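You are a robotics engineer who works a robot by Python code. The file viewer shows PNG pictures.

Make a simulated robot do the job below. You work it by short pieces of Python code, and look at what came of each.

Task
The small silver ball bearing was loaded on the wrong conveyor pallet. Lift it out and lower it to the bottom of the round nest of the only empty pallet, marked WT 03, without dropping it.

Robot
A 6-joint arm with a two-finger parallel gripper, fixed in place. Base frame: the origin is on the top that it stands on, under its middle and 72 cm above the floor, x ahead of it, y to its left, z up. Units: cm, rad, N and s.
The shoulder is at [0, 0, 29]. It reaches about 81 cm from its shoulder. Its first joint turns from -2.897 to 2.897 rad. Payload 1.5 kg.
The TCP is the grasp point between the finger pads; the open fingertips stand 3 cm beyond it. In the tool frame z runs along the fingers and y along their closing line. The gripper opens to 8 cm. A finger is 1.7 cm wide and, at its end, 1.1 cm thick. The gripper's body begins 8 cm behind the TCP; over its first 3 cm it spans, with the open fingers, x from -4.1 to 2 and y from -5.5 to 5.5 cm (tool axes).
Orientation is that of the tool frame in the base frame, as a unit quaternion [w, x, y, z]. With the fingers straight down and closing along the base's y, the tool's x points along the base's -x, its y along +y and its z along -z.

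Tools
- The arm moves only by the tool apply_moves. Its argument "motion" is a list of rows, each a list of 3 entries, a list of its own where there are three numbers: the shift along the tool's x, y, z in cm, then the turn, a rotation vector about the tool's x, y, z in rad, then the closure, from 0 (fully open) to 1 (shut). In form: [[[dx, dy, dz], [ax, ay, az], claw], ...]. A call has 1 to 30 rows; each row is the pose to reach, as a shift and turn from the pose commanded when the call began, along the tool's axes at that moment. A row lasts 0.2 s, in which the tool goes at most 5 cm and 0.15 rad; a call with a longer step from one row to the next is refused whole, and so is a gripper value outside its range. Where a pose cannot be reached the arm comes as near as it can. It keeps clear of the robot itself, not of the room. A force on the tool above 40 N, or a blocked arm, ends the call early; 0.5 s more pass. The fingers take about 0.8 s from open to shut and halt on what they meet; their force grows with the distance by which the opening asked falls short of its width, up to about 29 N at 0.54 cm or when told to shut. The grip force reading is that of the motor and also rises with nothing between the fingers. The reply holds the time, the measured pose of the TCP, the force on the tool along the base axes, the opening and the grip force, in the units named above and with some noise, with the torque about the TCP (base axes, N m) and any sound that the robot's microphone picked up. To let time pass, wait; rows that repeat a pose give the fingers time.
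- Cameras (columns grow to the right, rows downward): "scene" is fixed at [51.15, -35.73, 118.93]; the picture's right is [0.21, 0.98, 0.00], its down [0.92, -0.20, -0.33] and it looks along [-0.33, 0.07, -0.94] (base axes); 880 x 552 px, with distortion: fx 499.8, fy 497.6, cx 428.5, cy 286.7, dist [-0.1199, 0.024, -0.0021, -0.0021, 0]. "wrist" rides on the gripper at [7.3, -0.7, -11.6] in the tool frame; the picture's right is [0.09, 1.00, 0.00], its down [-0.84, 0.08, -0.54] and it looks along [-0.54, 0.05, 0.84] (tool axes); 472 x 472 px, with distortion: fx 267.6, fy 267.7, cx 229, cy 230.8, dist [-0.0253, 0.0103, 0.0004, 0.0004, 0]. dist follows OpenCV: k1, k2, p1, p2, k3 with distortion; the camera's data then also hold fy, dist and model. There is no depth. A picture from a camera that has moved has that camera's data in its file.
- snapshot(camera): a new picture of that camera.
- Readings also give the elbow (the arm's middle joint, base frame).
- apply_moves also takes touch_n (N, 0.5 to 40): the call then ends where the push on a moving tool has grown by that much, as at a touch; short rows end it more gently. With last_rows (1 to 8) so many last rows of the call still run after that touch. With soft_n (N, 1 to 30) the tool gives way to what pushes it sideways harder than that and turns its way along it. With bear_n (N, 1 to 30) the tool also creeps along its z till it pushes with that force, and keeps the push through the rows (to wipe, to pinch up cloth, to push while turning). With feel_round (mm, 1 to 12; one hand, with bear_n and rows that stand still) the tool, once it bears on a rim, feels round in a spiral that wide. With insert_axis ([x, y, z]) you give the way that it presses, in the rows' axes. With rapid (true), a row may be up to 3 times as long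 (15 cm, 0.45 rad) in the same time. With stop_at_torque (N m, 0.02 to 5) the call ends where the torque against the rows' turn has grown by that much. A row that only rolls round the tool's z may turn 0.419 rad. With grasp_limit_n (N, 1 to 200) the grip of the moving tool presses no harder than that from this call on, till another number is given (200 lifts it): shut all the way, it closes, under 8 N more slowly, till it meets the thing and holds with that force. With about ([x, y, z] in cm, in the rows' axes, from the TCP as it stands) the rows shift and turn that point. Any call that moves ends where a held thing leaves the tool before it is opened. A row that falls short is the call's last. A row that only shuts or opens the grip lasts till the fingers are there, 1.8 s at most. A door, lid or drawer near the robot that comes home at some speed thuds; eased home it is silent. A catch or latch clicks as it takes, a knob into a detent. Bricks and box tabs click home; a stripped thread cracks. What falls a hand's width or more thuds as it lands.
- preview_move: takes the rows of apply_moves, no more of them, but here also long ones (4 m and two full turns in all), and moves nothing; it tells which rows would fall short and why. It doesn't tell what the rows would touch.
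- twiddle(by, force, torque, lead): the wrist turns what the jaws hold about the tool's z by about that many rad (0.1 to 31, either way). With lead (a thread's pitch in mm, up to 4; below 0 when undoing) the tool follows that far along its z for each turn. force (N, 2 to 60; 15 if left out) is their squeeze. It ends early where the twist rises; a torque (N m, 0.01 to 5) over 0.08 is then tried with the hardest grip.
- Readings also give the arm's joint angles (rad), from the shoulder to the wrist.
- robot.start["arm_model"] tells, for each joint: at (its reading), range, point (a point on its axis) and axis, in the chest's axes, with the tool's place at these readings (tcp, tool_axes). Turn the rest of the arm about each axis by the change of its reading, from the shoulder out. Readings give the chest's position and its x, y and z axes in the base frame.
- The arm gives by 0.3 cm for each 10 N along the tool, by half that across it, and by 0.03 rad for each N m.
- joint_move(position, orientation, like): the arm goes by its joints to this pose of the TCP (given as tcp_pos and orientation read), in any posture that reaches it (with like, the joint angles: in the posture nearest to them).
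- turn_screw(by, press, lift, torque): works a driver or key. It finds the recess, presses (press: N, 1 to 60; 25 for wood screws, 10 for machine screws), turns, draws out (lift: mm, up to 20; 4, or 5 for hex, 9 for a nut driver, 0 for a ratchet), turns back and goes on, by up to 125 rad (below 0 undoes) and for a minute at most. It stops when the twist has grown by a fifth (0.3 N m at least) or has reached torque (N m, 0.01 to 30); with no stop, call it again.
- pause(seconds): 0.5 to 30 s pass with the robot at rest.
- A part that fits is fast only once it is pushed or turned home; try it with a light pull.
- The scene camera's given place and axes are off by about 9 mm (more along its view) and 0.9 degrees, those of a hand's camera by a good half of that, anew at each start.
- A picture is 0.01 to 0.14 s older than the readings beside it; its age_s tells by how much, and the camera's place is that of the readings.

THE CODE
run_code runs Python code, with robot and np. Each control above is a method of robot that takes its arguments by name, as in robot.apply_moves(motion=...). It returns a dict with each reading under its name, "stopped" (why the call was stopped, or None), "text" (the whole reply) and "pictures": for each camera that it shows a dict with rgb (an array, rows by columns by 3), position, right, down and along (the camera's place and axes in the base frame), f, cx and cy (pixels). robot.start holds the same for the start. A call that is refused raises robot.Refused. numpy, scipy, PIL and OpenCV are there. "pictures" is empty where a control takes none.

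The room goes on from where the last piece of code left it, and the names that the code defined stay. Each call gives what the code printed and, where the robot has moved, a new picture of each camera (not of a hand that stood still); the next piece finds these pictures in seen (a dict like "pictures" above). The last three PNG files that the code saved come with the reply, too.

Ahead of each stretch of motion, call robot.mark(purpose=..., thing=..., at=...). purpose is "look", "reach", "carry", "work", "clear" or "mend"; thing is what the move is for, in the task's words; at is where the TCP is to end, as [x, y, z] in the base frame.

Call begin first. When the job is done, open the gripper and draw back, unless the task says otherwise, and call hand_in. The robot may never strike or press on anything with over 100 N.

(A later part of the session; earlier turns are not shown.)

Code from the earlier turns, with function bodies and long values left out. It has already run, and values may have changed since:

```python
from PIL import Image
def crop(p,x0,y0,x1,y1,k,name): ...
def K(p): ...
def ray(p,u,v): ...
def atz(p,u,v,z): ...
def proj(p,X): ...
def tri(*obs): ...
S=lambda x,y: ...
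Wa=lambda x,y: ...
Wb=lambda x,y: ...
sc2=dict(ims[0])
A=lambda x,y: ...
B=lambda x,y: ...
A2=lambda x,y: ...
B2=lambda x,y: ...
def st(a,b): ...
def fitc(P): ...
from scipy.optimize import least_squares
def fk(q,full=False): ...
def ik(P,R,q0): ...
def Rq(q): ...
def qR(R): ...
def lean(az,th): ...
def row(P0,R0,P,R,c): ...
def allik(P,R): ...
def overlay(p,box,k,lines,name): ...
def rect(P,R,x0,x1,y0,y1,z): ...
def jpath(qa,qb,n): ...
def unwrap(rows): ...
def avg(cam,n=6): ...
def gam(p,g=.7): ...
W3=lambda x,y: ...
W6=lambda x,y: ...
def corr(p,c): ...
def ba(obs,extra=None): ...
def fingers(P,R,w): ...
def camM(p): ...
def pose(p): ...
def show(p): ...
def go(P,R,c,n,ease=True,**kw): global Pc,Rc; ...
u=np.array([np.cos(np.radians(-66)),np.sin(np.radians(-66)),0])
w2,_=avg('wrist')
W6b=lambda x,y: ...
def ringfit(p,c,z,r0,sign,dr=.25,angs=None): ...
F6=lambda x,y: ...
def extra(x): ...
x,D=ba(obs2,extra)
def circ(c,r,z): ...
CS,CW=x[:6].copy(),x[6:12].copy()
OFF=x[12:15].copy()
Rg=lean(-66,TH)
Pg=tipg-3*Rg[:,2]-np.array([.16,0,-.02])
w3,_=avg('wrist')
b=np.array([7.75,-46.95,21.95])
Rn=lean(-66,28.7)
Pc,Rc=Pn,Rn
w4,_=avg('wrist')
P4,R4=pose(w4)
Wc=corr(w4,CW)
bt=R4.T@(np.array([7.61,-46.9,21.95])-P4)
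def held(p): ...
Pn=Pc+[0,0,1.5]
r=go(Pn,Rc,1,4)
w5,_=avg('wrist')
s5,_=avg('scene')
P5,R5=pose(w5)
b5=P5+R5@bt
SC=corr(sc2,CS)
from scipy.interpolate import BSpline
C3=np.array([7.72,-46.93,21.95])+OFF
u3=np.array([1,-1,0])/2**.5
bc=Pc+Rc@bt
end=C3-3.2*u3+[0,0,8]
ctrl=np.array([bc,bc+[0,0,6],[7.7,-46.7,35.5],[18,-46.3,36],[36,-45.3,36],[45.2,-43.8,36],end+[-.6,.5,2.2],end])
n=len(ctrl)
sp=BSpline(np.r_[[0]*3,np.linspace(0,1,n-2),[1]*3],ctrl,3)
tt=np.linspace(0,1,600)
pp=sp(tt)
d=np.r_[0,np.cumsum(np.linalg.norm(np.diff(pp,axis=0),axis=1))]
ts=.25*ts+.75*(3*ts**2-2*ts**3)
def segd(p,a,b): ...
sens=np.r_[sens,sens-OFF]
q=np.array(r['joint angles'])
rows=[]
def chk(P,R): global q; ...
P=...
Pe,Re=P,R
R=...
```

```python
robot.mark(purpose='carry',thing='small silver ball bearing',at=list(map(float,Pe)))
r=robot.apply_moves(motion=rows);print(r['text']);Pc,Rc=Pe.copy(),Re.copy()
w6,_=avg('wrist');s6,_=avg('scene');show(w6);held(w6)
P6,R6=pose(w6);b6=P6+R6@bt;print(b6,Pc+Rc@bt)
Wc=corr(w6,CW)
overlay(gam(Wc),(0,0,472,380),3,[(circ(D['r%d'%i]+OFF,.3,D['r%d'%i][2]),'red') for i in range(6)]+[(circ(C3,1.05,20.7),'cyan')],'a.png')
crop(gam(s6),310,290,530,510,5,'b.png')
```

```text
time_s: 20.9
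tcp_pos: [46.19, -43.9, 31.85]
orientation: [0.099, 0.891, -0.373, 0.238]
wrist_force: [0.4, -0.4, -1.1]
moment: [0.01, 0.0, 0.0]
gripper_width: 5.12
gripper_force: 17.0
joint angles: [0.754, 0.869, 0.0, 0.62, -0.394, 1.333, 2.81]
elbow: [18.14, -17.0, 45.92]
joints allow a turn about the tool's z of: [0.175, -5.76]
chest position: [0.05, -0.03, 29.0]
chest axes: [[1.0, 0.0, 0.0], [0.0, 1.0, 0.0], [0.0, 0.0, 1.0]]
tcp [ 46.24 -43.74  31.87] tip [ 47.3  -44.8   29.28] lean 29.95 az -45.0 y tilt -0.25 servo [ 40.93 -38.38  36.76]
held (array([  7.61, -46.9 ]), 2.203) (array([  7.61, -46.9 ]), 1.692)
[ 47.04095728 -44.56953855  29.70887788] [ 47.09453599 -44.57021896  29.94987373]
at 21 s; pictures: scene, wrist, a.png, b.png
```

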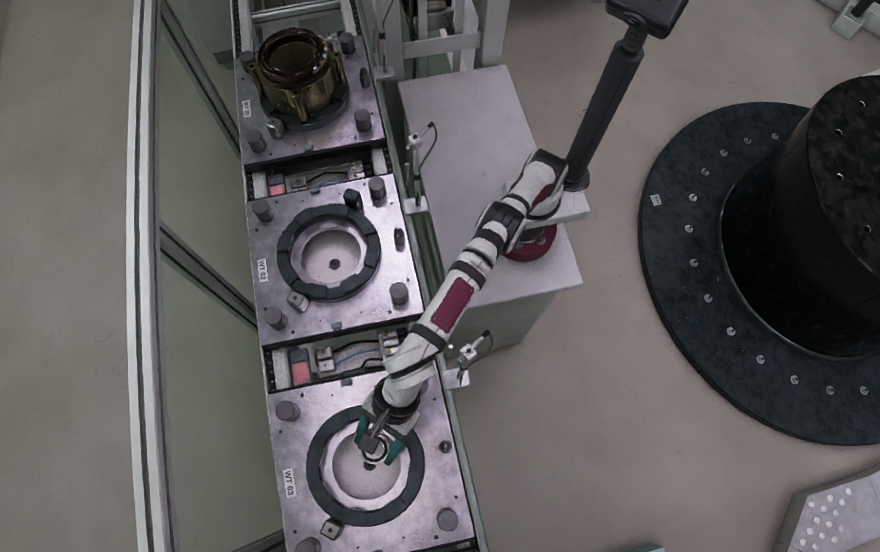

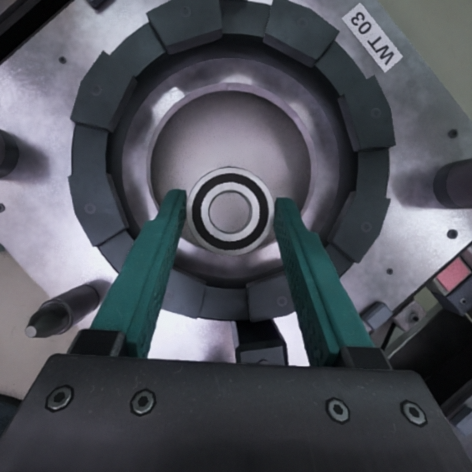

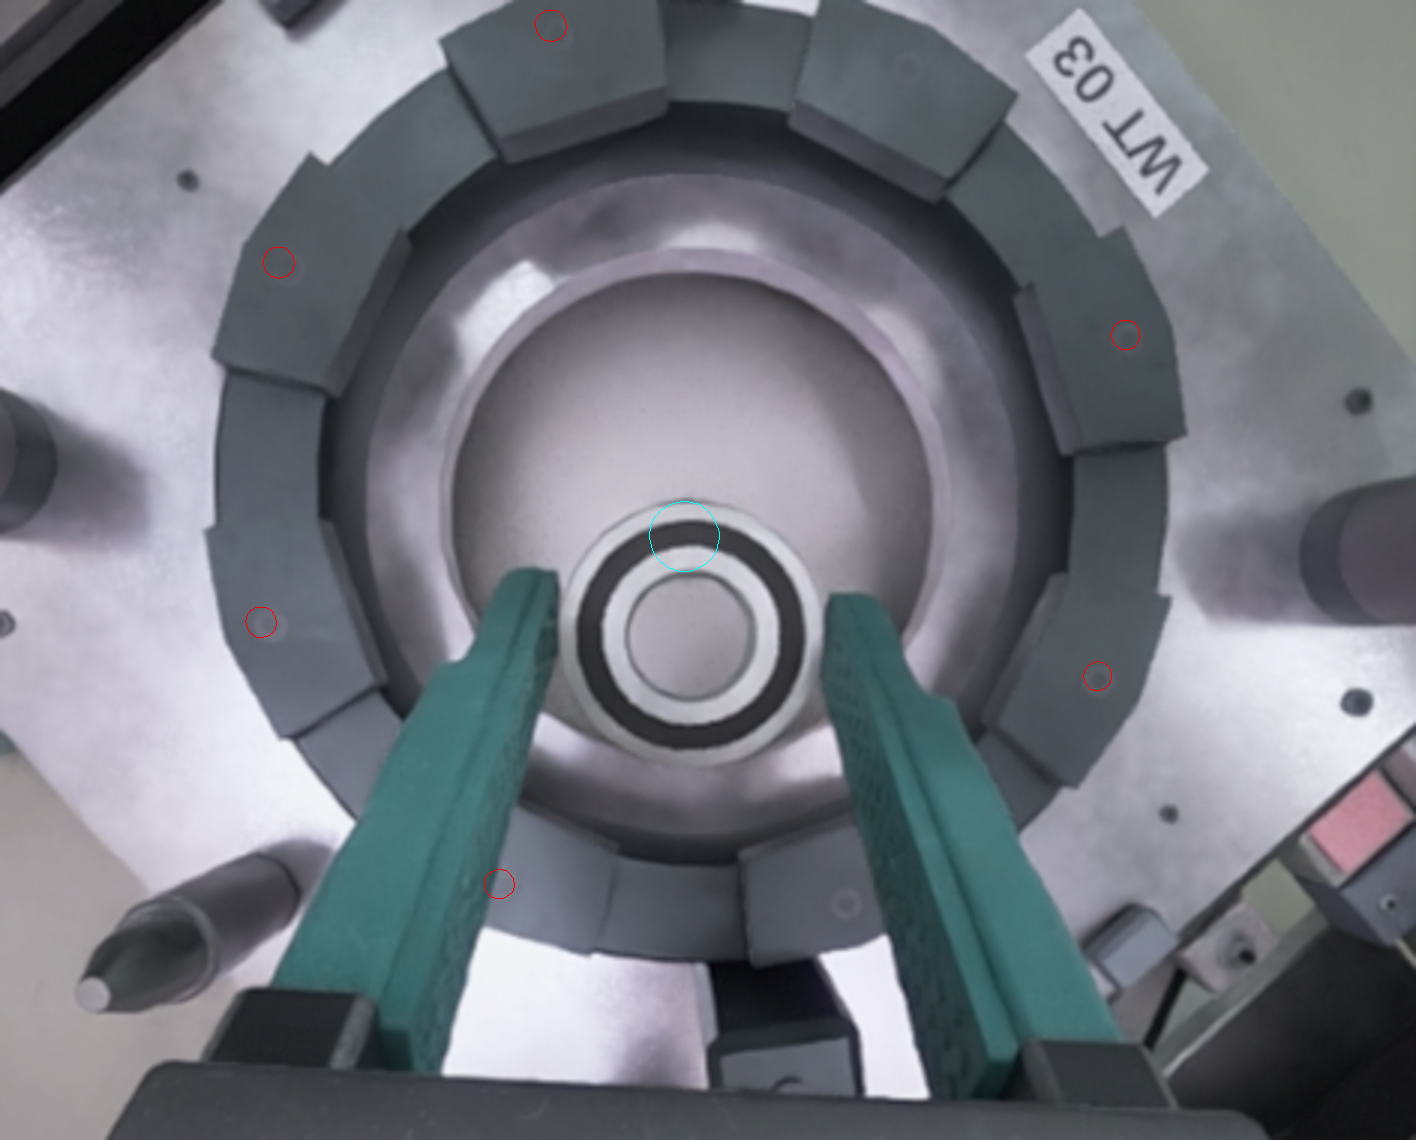

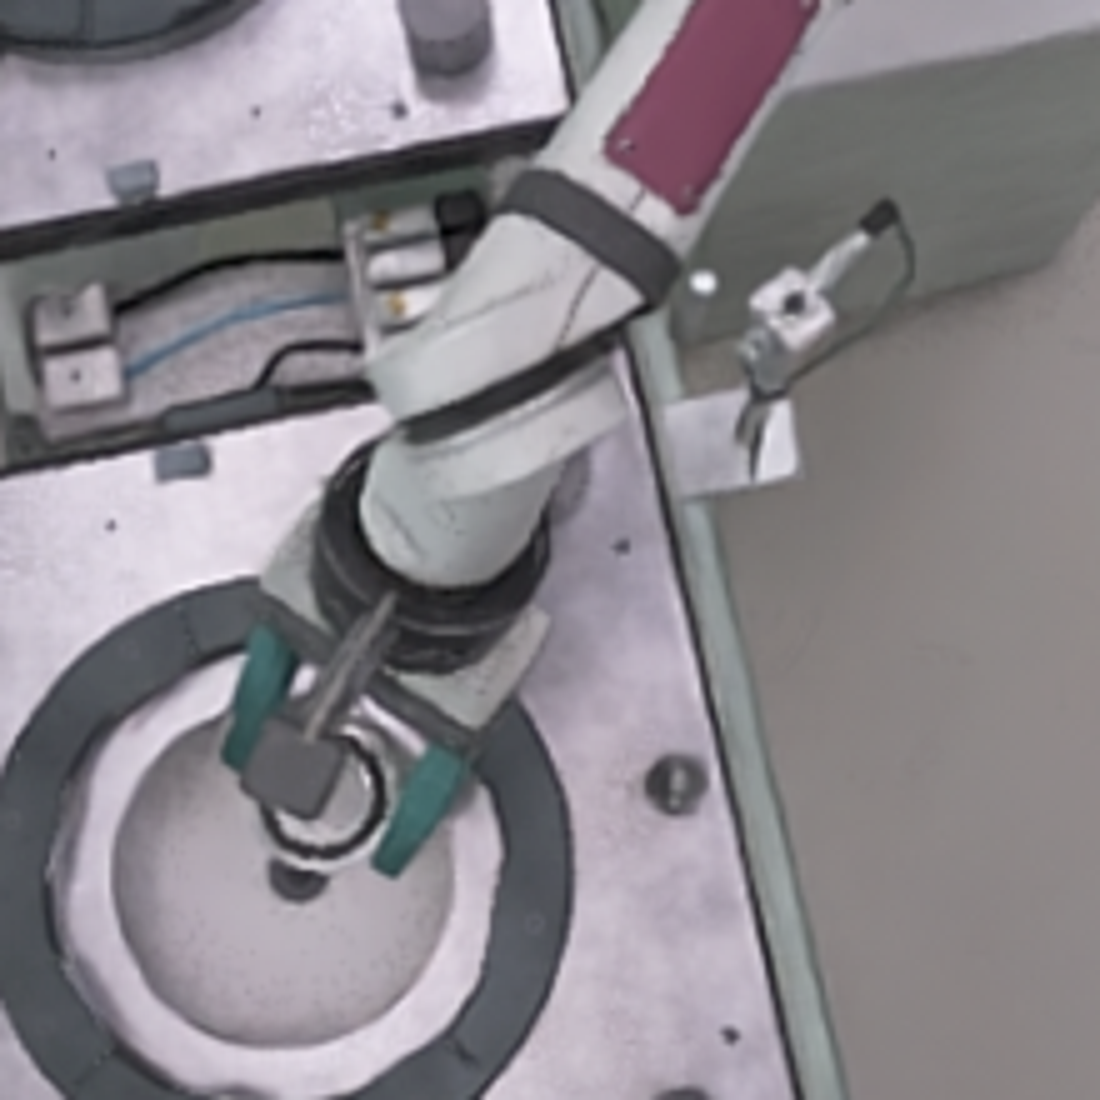

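```python
mk={'r0':(557,36),'r1':(287,270),'r2':(269,626),'r4':(1098,678),'r5':(1126,338)}
o=least_squares(lambda d:np.concatenate([proj(Wc,D[k]+OFF+d)[0]-W3(*v) for k,v in mk.items()]),np.zeros(3));print(o.x,o.fun.round(1))
print('boss',tri((dict(corr(s6,CS),position=corr(s6,CS)['position']+OFF),334.6,264.0),(SC,*B2(558,514))))
crop(gam(s6),320,250,350,280,24,'c.png')
C3b=C3+[o.x[0],o.x[1],0]
err=b6-(Pc+Rc@bt)
Rn=lean(-45,29.5);Pn=C3b+[0,0,1.3]-Rn@bt-err
robot.mark(purpose='carry',thing='small silver ball bearing',at=list(map(float,Pn)))
r=go(Pn,Rn,1,12,touch_n=4)
w7,_=avg('wrist');s7,_=avg('scene');show(w7);held(w7)
P7,R7=pose(w7);b7=P7+R7@bt;print(b7,C3b)
Wc=corr(w7,CW)
overlay(gam(Wc),(170,150,290,270),8,[(circ(C3b,1.05,20.7),'cyan')],'a.png')
crop(gam(s7),310,290,530,510,5,'b.png')
print('boss',ringfit(Wc,C3b,20.75,.53,1,.2),'at WT02',[ringfit(corr(p,CW),[7.68,-46.9],20.75,.53,1,.2) for p in (w2,w3,w4,w5)])
```

```text
[-0.11385333 -0.03691826 -0.15447651] [-0.1 -0.5  0.1 -0.3  0.2 -0.3 -0.1  0.2 -0.1  0.9]
boss (array([ 49.36, -46.88,  20.29]), [0.01, 0.01])
time_s: 24.5
tcp_pos: [48.43, -46.08, 25.38]
orientation: [0.098, 0.893, -0.371, 0.236]
wrist_force: [-0.7, 0.4, -0.9]
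moment: [0.04, 0.02, 0.0]
gripper_width: 5.12
gripper_force: 16.4
joint angles: [0.756, 1.101, 0.0, 0.396, -0.393, 1.332, 2.801]
elbow: [20.46, -19.35, 39.95]
joints allow a turn about the tool's z of: [0.175, -5.76]
chest position: [0.05, -0.03, 29.0]
chest axes: [[1.0, 0.0, 0.0], [0.0, 1.0, 0.0], [0.0, 0.0, 1.0]]
tcp [ 48.55 -45.94  25.4 ] tip [ 49.6  -46.98  22.79] lean 29.63 az -44.9 y tilt -0.06 servo [ 43.23 -40.62  30.33]
held (array([  7.61, -46.9 ]), 2.203) (array([  7.61, -46.9 ]), 1.693)
[ 49.33831932 -46.753822    23.22782631] [ 49.24342436 -46.86987891  21.94987373]
boss (array([ 49.3 , -46.85]), 0.562) at WT02 [(array([  7.75, -46.96]), 0.571), (array([  7.7 , -46.89]), 0.571), (array([  7.6, -46.9]), 0.563), (array([  7.76, -46.96]), 0.566)]
at 24 s; pictures: scene, wrist, c.png, a.png, b.png
```

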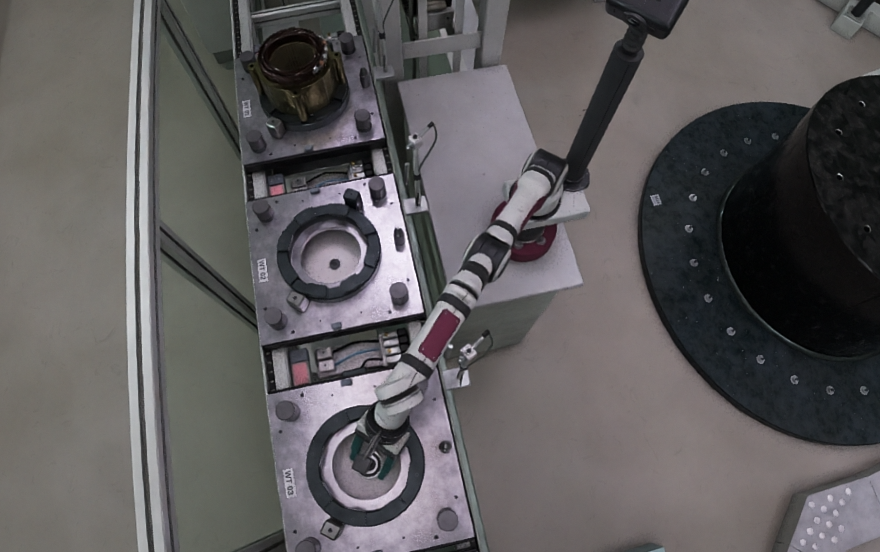

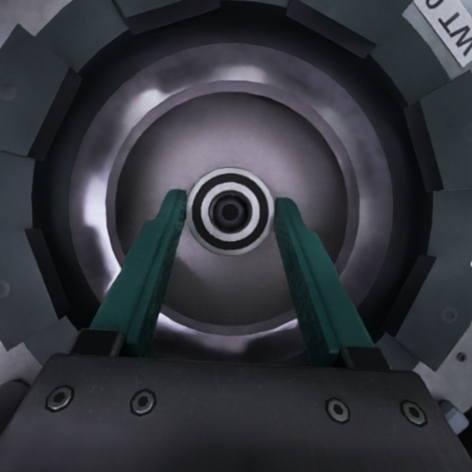

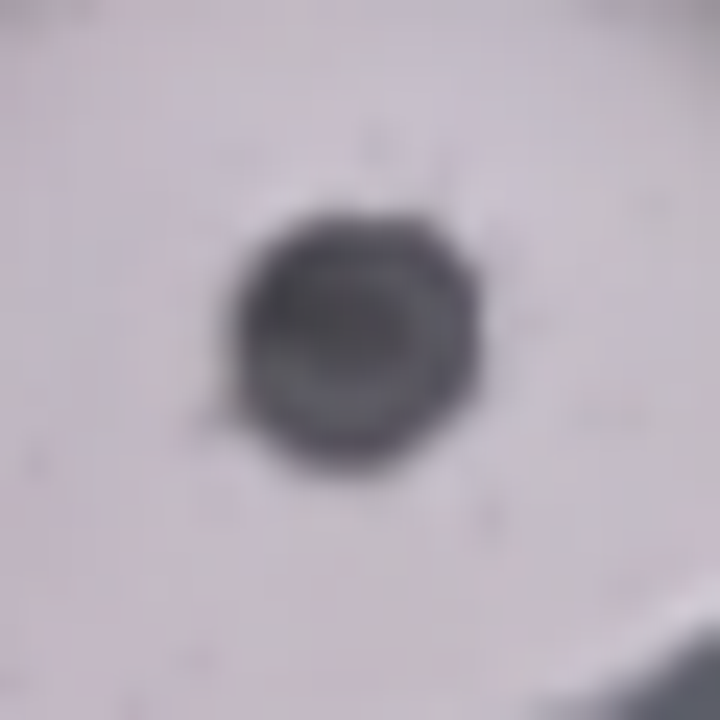

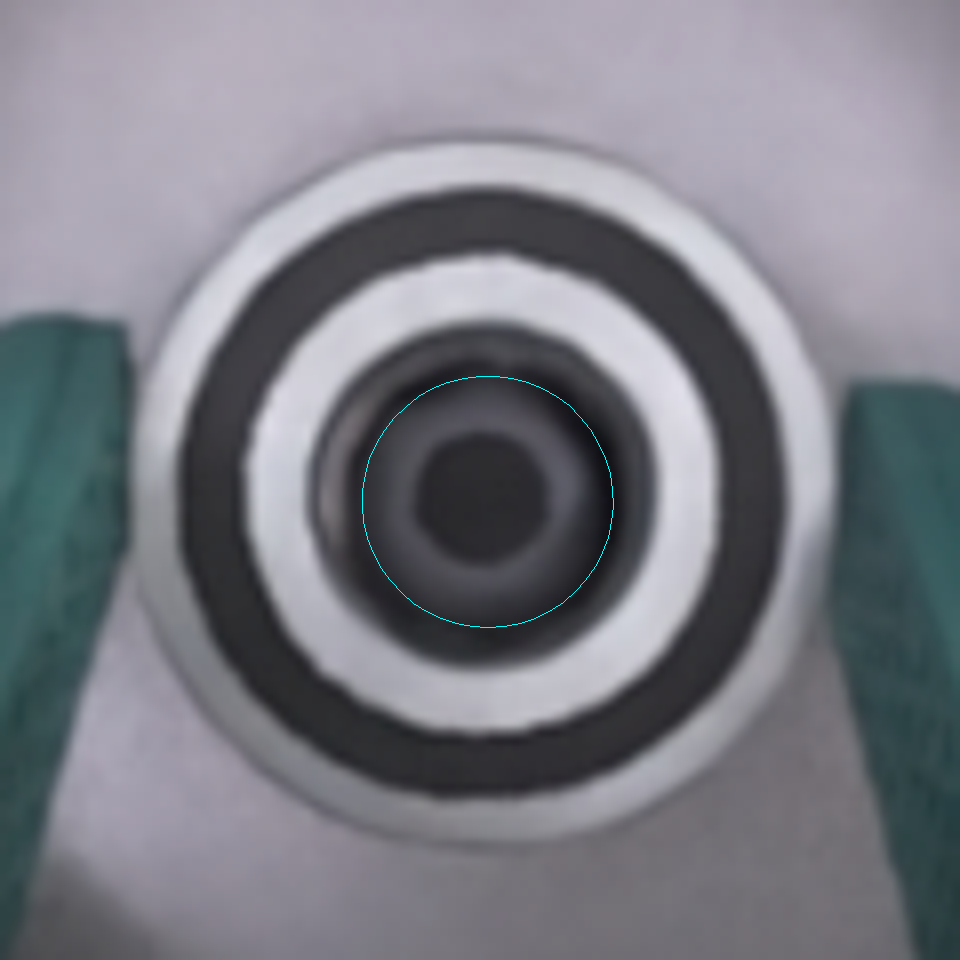

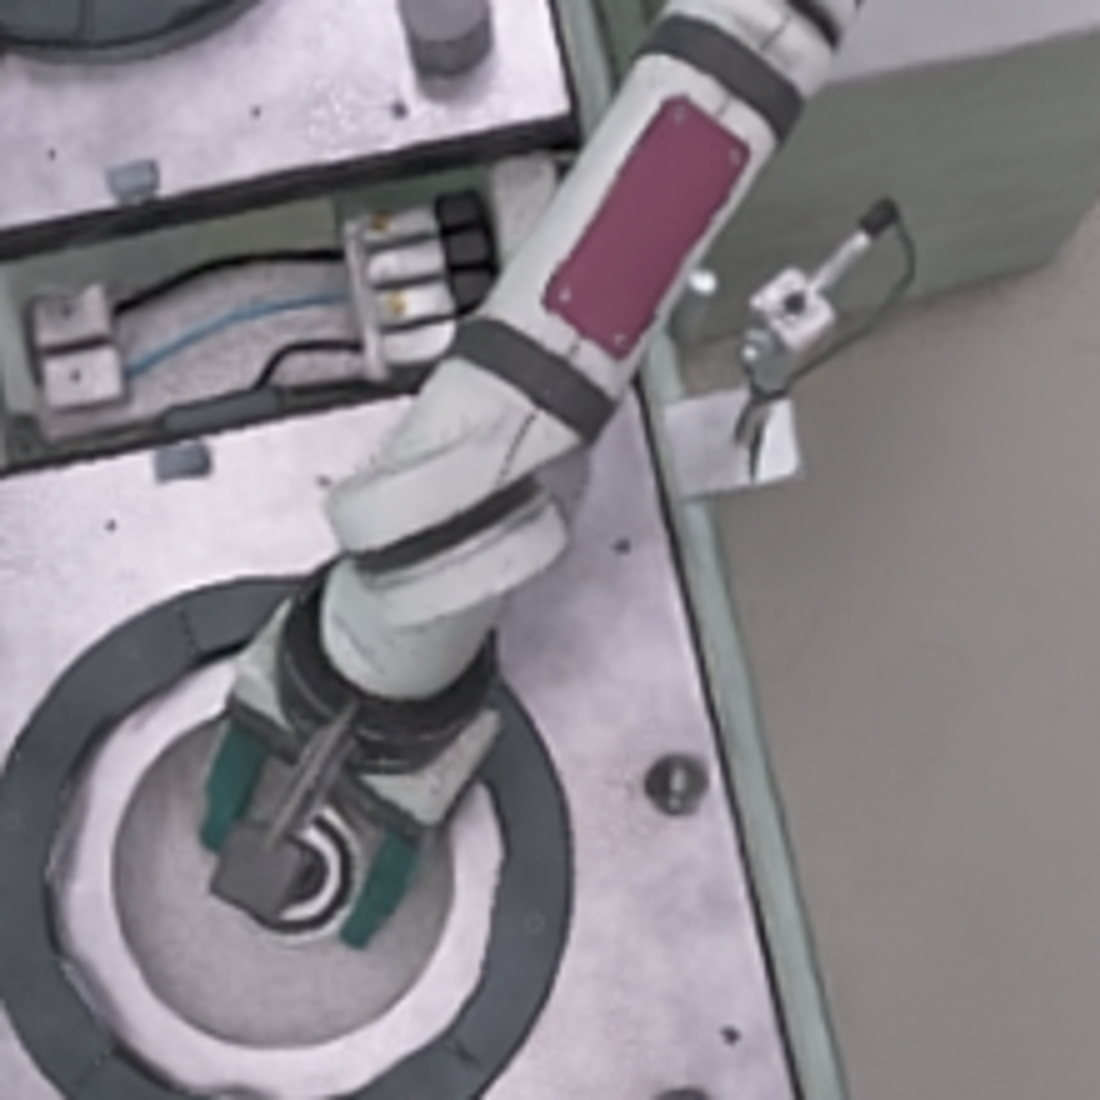

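```python
err=b7-(Pc+Rc@bt)
rows=[];path=[]
for z,th in [(22.85,29.2),(22.5,28.9),(22.25,28.65),(22.08,28.5),(21.96,28.45),(21.86,28.45),(21.76,28.45),(21.66,28.45),(21.56,28.45)]:
    R=lean(-45,th);P=np.array([49.3,-46.84,z])-R@bt-err;rows.append(row(Pc,Rc,P,R,1));path.append((P,R))
print(ik(P,R,r['joint angles']),ik(*path[3],r['joint angles']))
t=robot.preview_move(motion=rows)['text'];print(t)
if 'would fall short' not in t:
    robot.mark(purpose='carry',thing='small silver ball bearing',at=list(map(float,path[5][0])))
    r=robot.apply_moves(motion=rows,touch_n=2.5);print(r['text'])
    w8,_=avg('wrist');s8,_=avg('scene');show(w8);held(w8)
    P8,R8=pose(w8);b8=P8+R8@bt;print(b8)
    Wc=corr(w8,CW)
    an=np.radians(np.linspace(-150,60,30))
    print('bowl edge',ringfit(Wc,b8,24.3,6.2,1,.3,an),'WT02',ringfit(corr(w4,CW),[7.61,-46.9],24.3,6.2,1,.3,an-.36))
    print('centre',ringfit(Wc,b8,20.75,.53,1,.2))
    Image.fromarray(np.hstack([gam(w4)['rgb'],gam(w8)['rgb']])).resize((1652,826),Image.BICUBIC).save('a.png')
```

```text
(array([ 0.75607796,  1.14495812,  0.        ,  0.34866881, -0.3996436 ,
        1.36011681,  2.78917838]), np.float64(2.0774024174218872e-12)) (array([ 0.75607112,  1.17186599,  0.        ,  0.27525239, -0.4199873 ,
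        1.41720349,  2.76783199]), np.float64(5.0312935564735596e-12))
every row is in reach
time_s: 26.9
tcp_pos: [48.45, -46.19, 24.01]
orientation: [0.095, 0.896, -0.37, 0.227]
wrist_force: [-0.1, -0.5, -0.5]
moment: [0.05, 0.03, 0.03]
gripper_width: 5.12
gripper_force: 17.3
joint angles: [0.757, 1.129, 0.0, 0.379, -0.396, 1.342, 2.796]
elbow: [20.79, -19.14, 39.14]
joints allow a turn about the tool's z of: [0.175, -5.76]
chest position: [0.05, -0.03, 29.0]
chest axes: [[1.0, 0.0, 0.0], [0.0, 1.0, 0.0], [0.0, 0.0, 1.0]]
stopped in row 9: the force on the tool changed by as much as was asked; the commanded pose now lies on the row's line, as far along as the tool got
tcp [ 48.48 -45.92  24.08] tip [ 49.49 -46.94  21.44] lean 28.49 az -45.3 y tilt 0.13 servo [ 43.25 -40.66  29.15]
held (array([  7.61, -46.9 ]), 2.204) (array([  7.61, -46.9 ]), 1.693)
[ 49.23661518 -46.71734652  21.88373458]
bowl edge (array([ 49.29, -46.77]), 6.236) WT02 (array([  7.58, -46.92]), 6.269)
centre (array([ 49.31, -46.77]), 0.569)
at 27 s; pictures: scene, wrist, a.png
```

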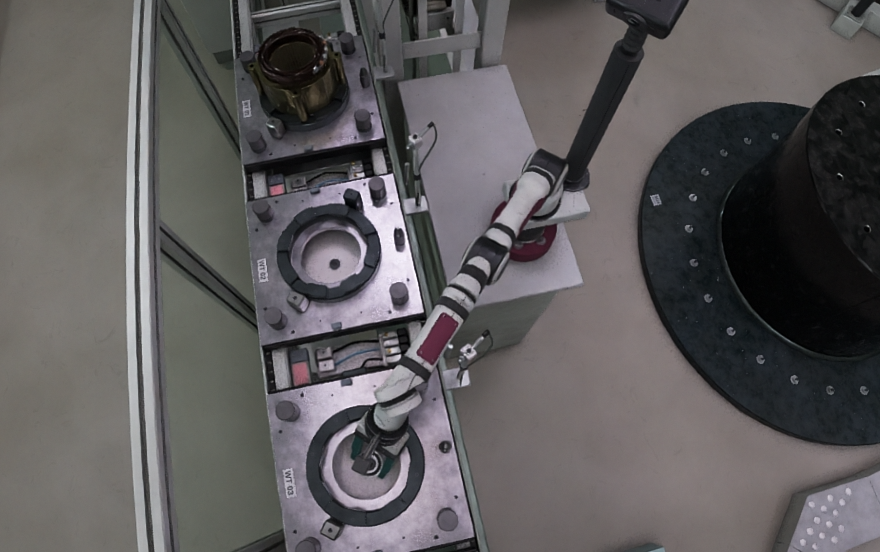

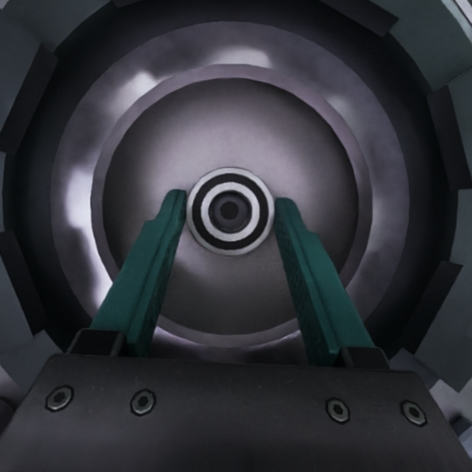

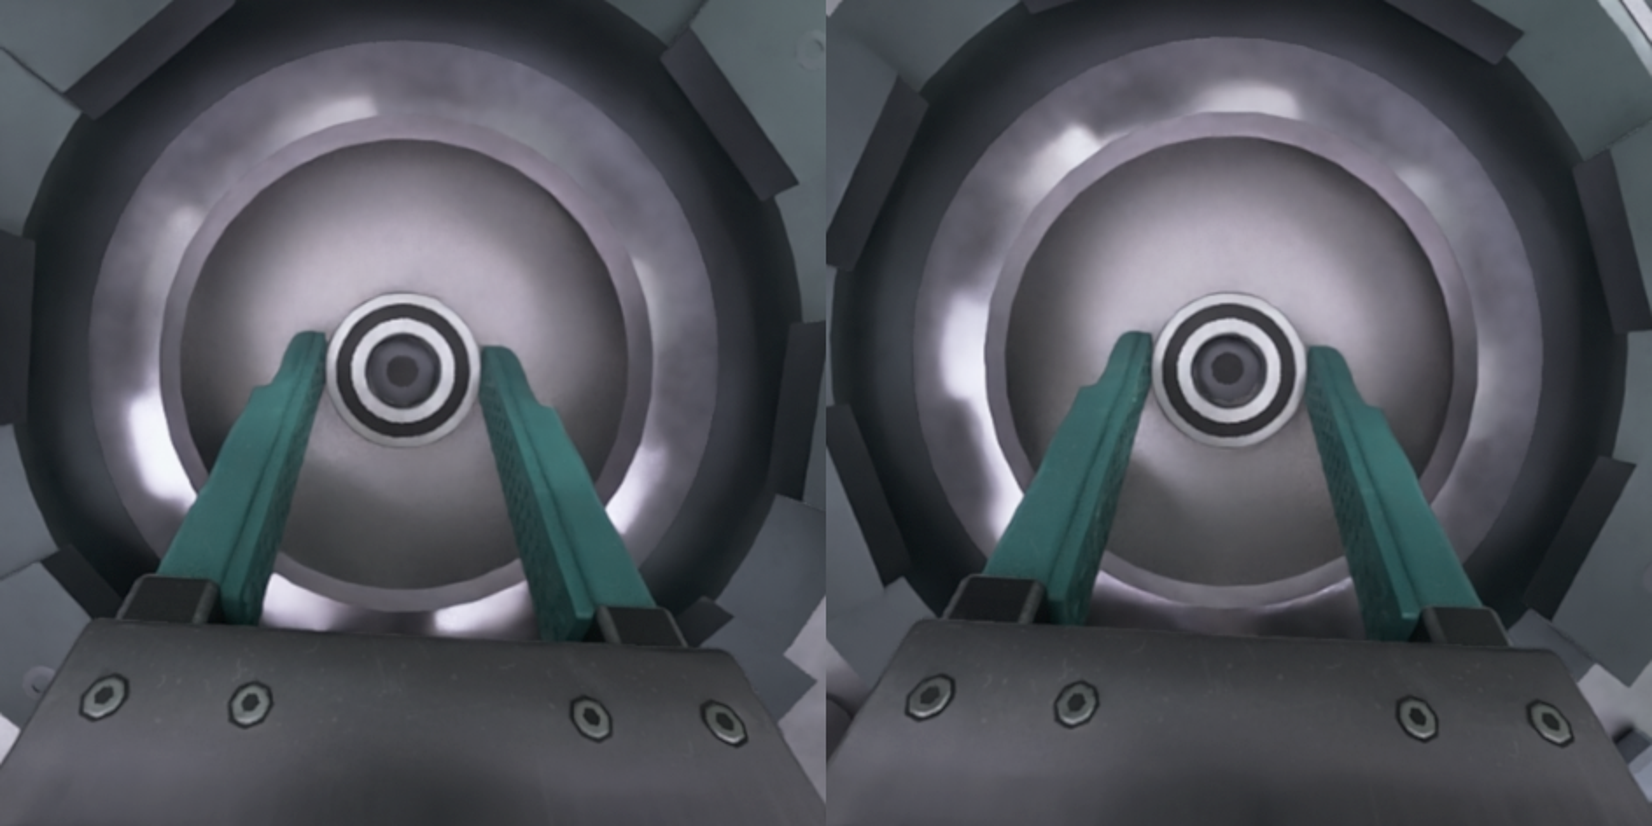

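```python
robot.mark(purpose='clear',thing='small silver ball bearing',at=list(map(float,P8-17*R8[:,2])))
rows=[[[0,0,0],[0,0,0],.24]]+[[[0,0,-d],[0,0,0],.24] for d in (.4,1.2,2.5,4.2,6.2,8.4,10.7,12.9,14.8,16.2,17)]
r=robot.apply_moves(motion=rows);print(r['text'])
w9,_=avg('wrist');s9,_=avg('scene');show(w9)
Wc=corr(w9,CW);Sc=corr(s9,CS)
for z in (21.6,21.85,22.1): print(z,ringfit(Wc,b8,z,2.2,1),ringfit(Sc,b8,z,2.2,1))
crop(gam(w9),130,30,330,230,5,'a.png')
Image.fromarray(np.hstack([gam(sc2)['rgb'][:,210:520],gam(s9)['rgb'][:,210:520]])).resize((1240,1104),Image.BICUBIC).save('b.png')
```

```text
time_s: 30.1
tcp_pos: [42.64, -40.47, 39.1]
orientation: [0.095, 0.895, -0.371, 0.227]
wrist_force: [0.6, -0.7, -0.1]
moment: [0.0, 0.0, -0.01]
gripper_width: 6.14
gripper_force: 0.2
joint angles: [0.752, 0.682, 0.0, 0.689, -0.461, 1.513, 2.735]
elbow: [15.5, -14.57, 50.42]
joints allow a turn about the tool's z of: [0.175, -5.76]
chest position: [0.05, -0.03, 29.0]
chest axes: [[1.0, 0.0, 0.0], [0.0, 1.0, 0.0], [0.0, 0.0, 1.0]]
tcp [ 42.68 -40.39  39.19] tip [ 43.69 -41.41  36.55] lean 28.62 az -45.2 y tilt 0.11 servo [ 37.43 -35.14  44.25]
21.6 (array([ 49.2 , -46.95]), 2.22) (array([ 49.27, -46.83]), 2.229)
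21.85 (array([ 49.16, -46.92]), 2.209) (array([ 49.27, -46.81]), 2.225)
22.1 (array([ 49.12, -46.87]), 2.194) (array([ 49.28, -46.78]), 2.219)
at 30 s; pictures: scene, wrist, a.png, b.png
```

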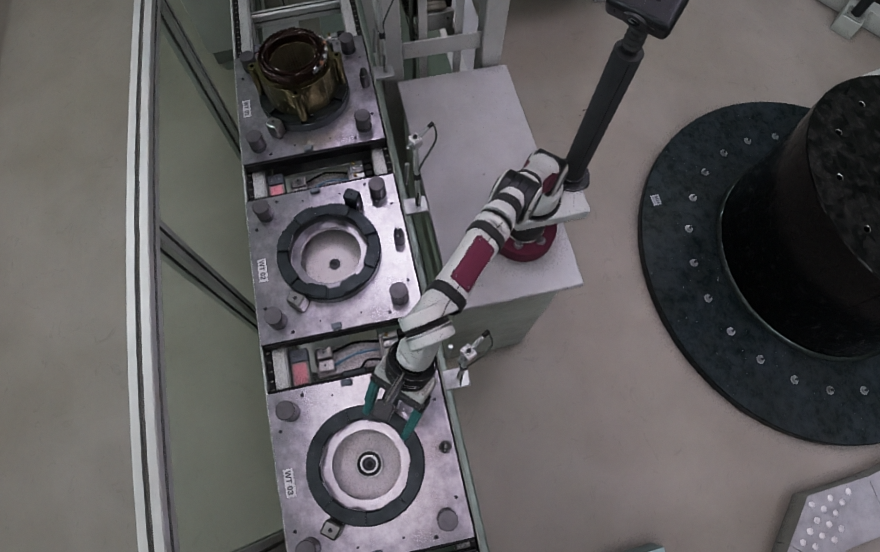

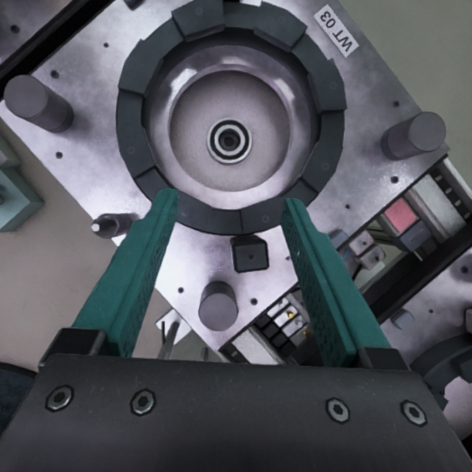

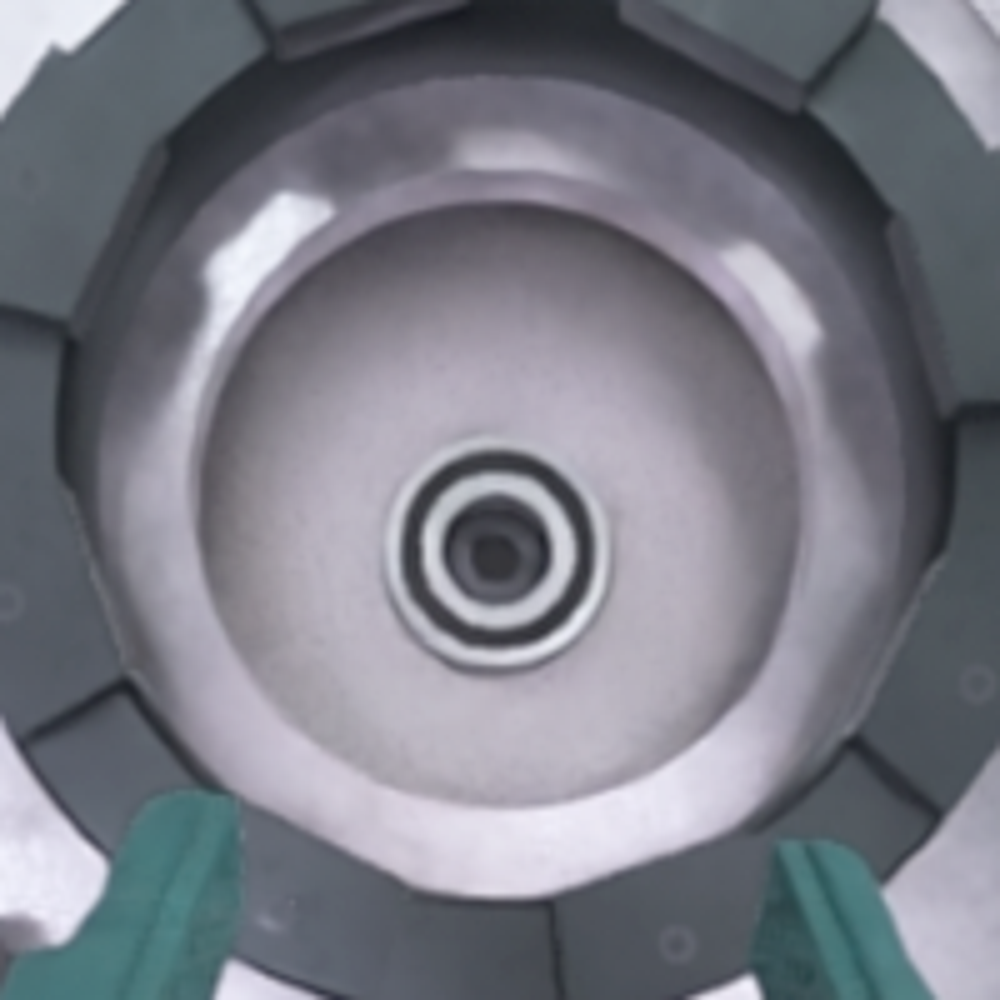

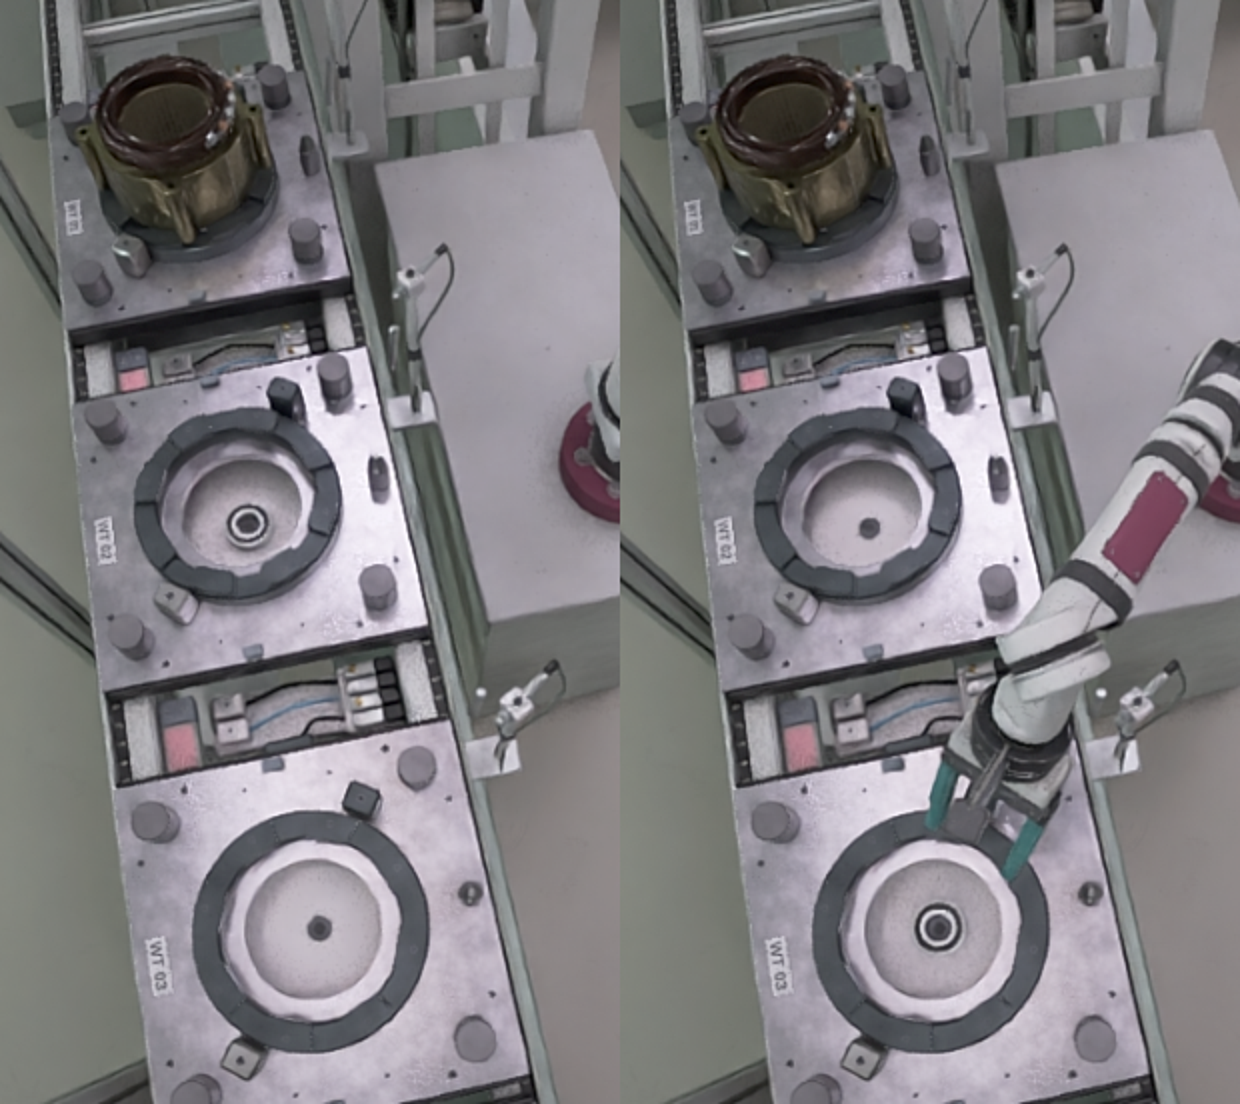

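Request:
hand_in()

```text
Handed in.
```

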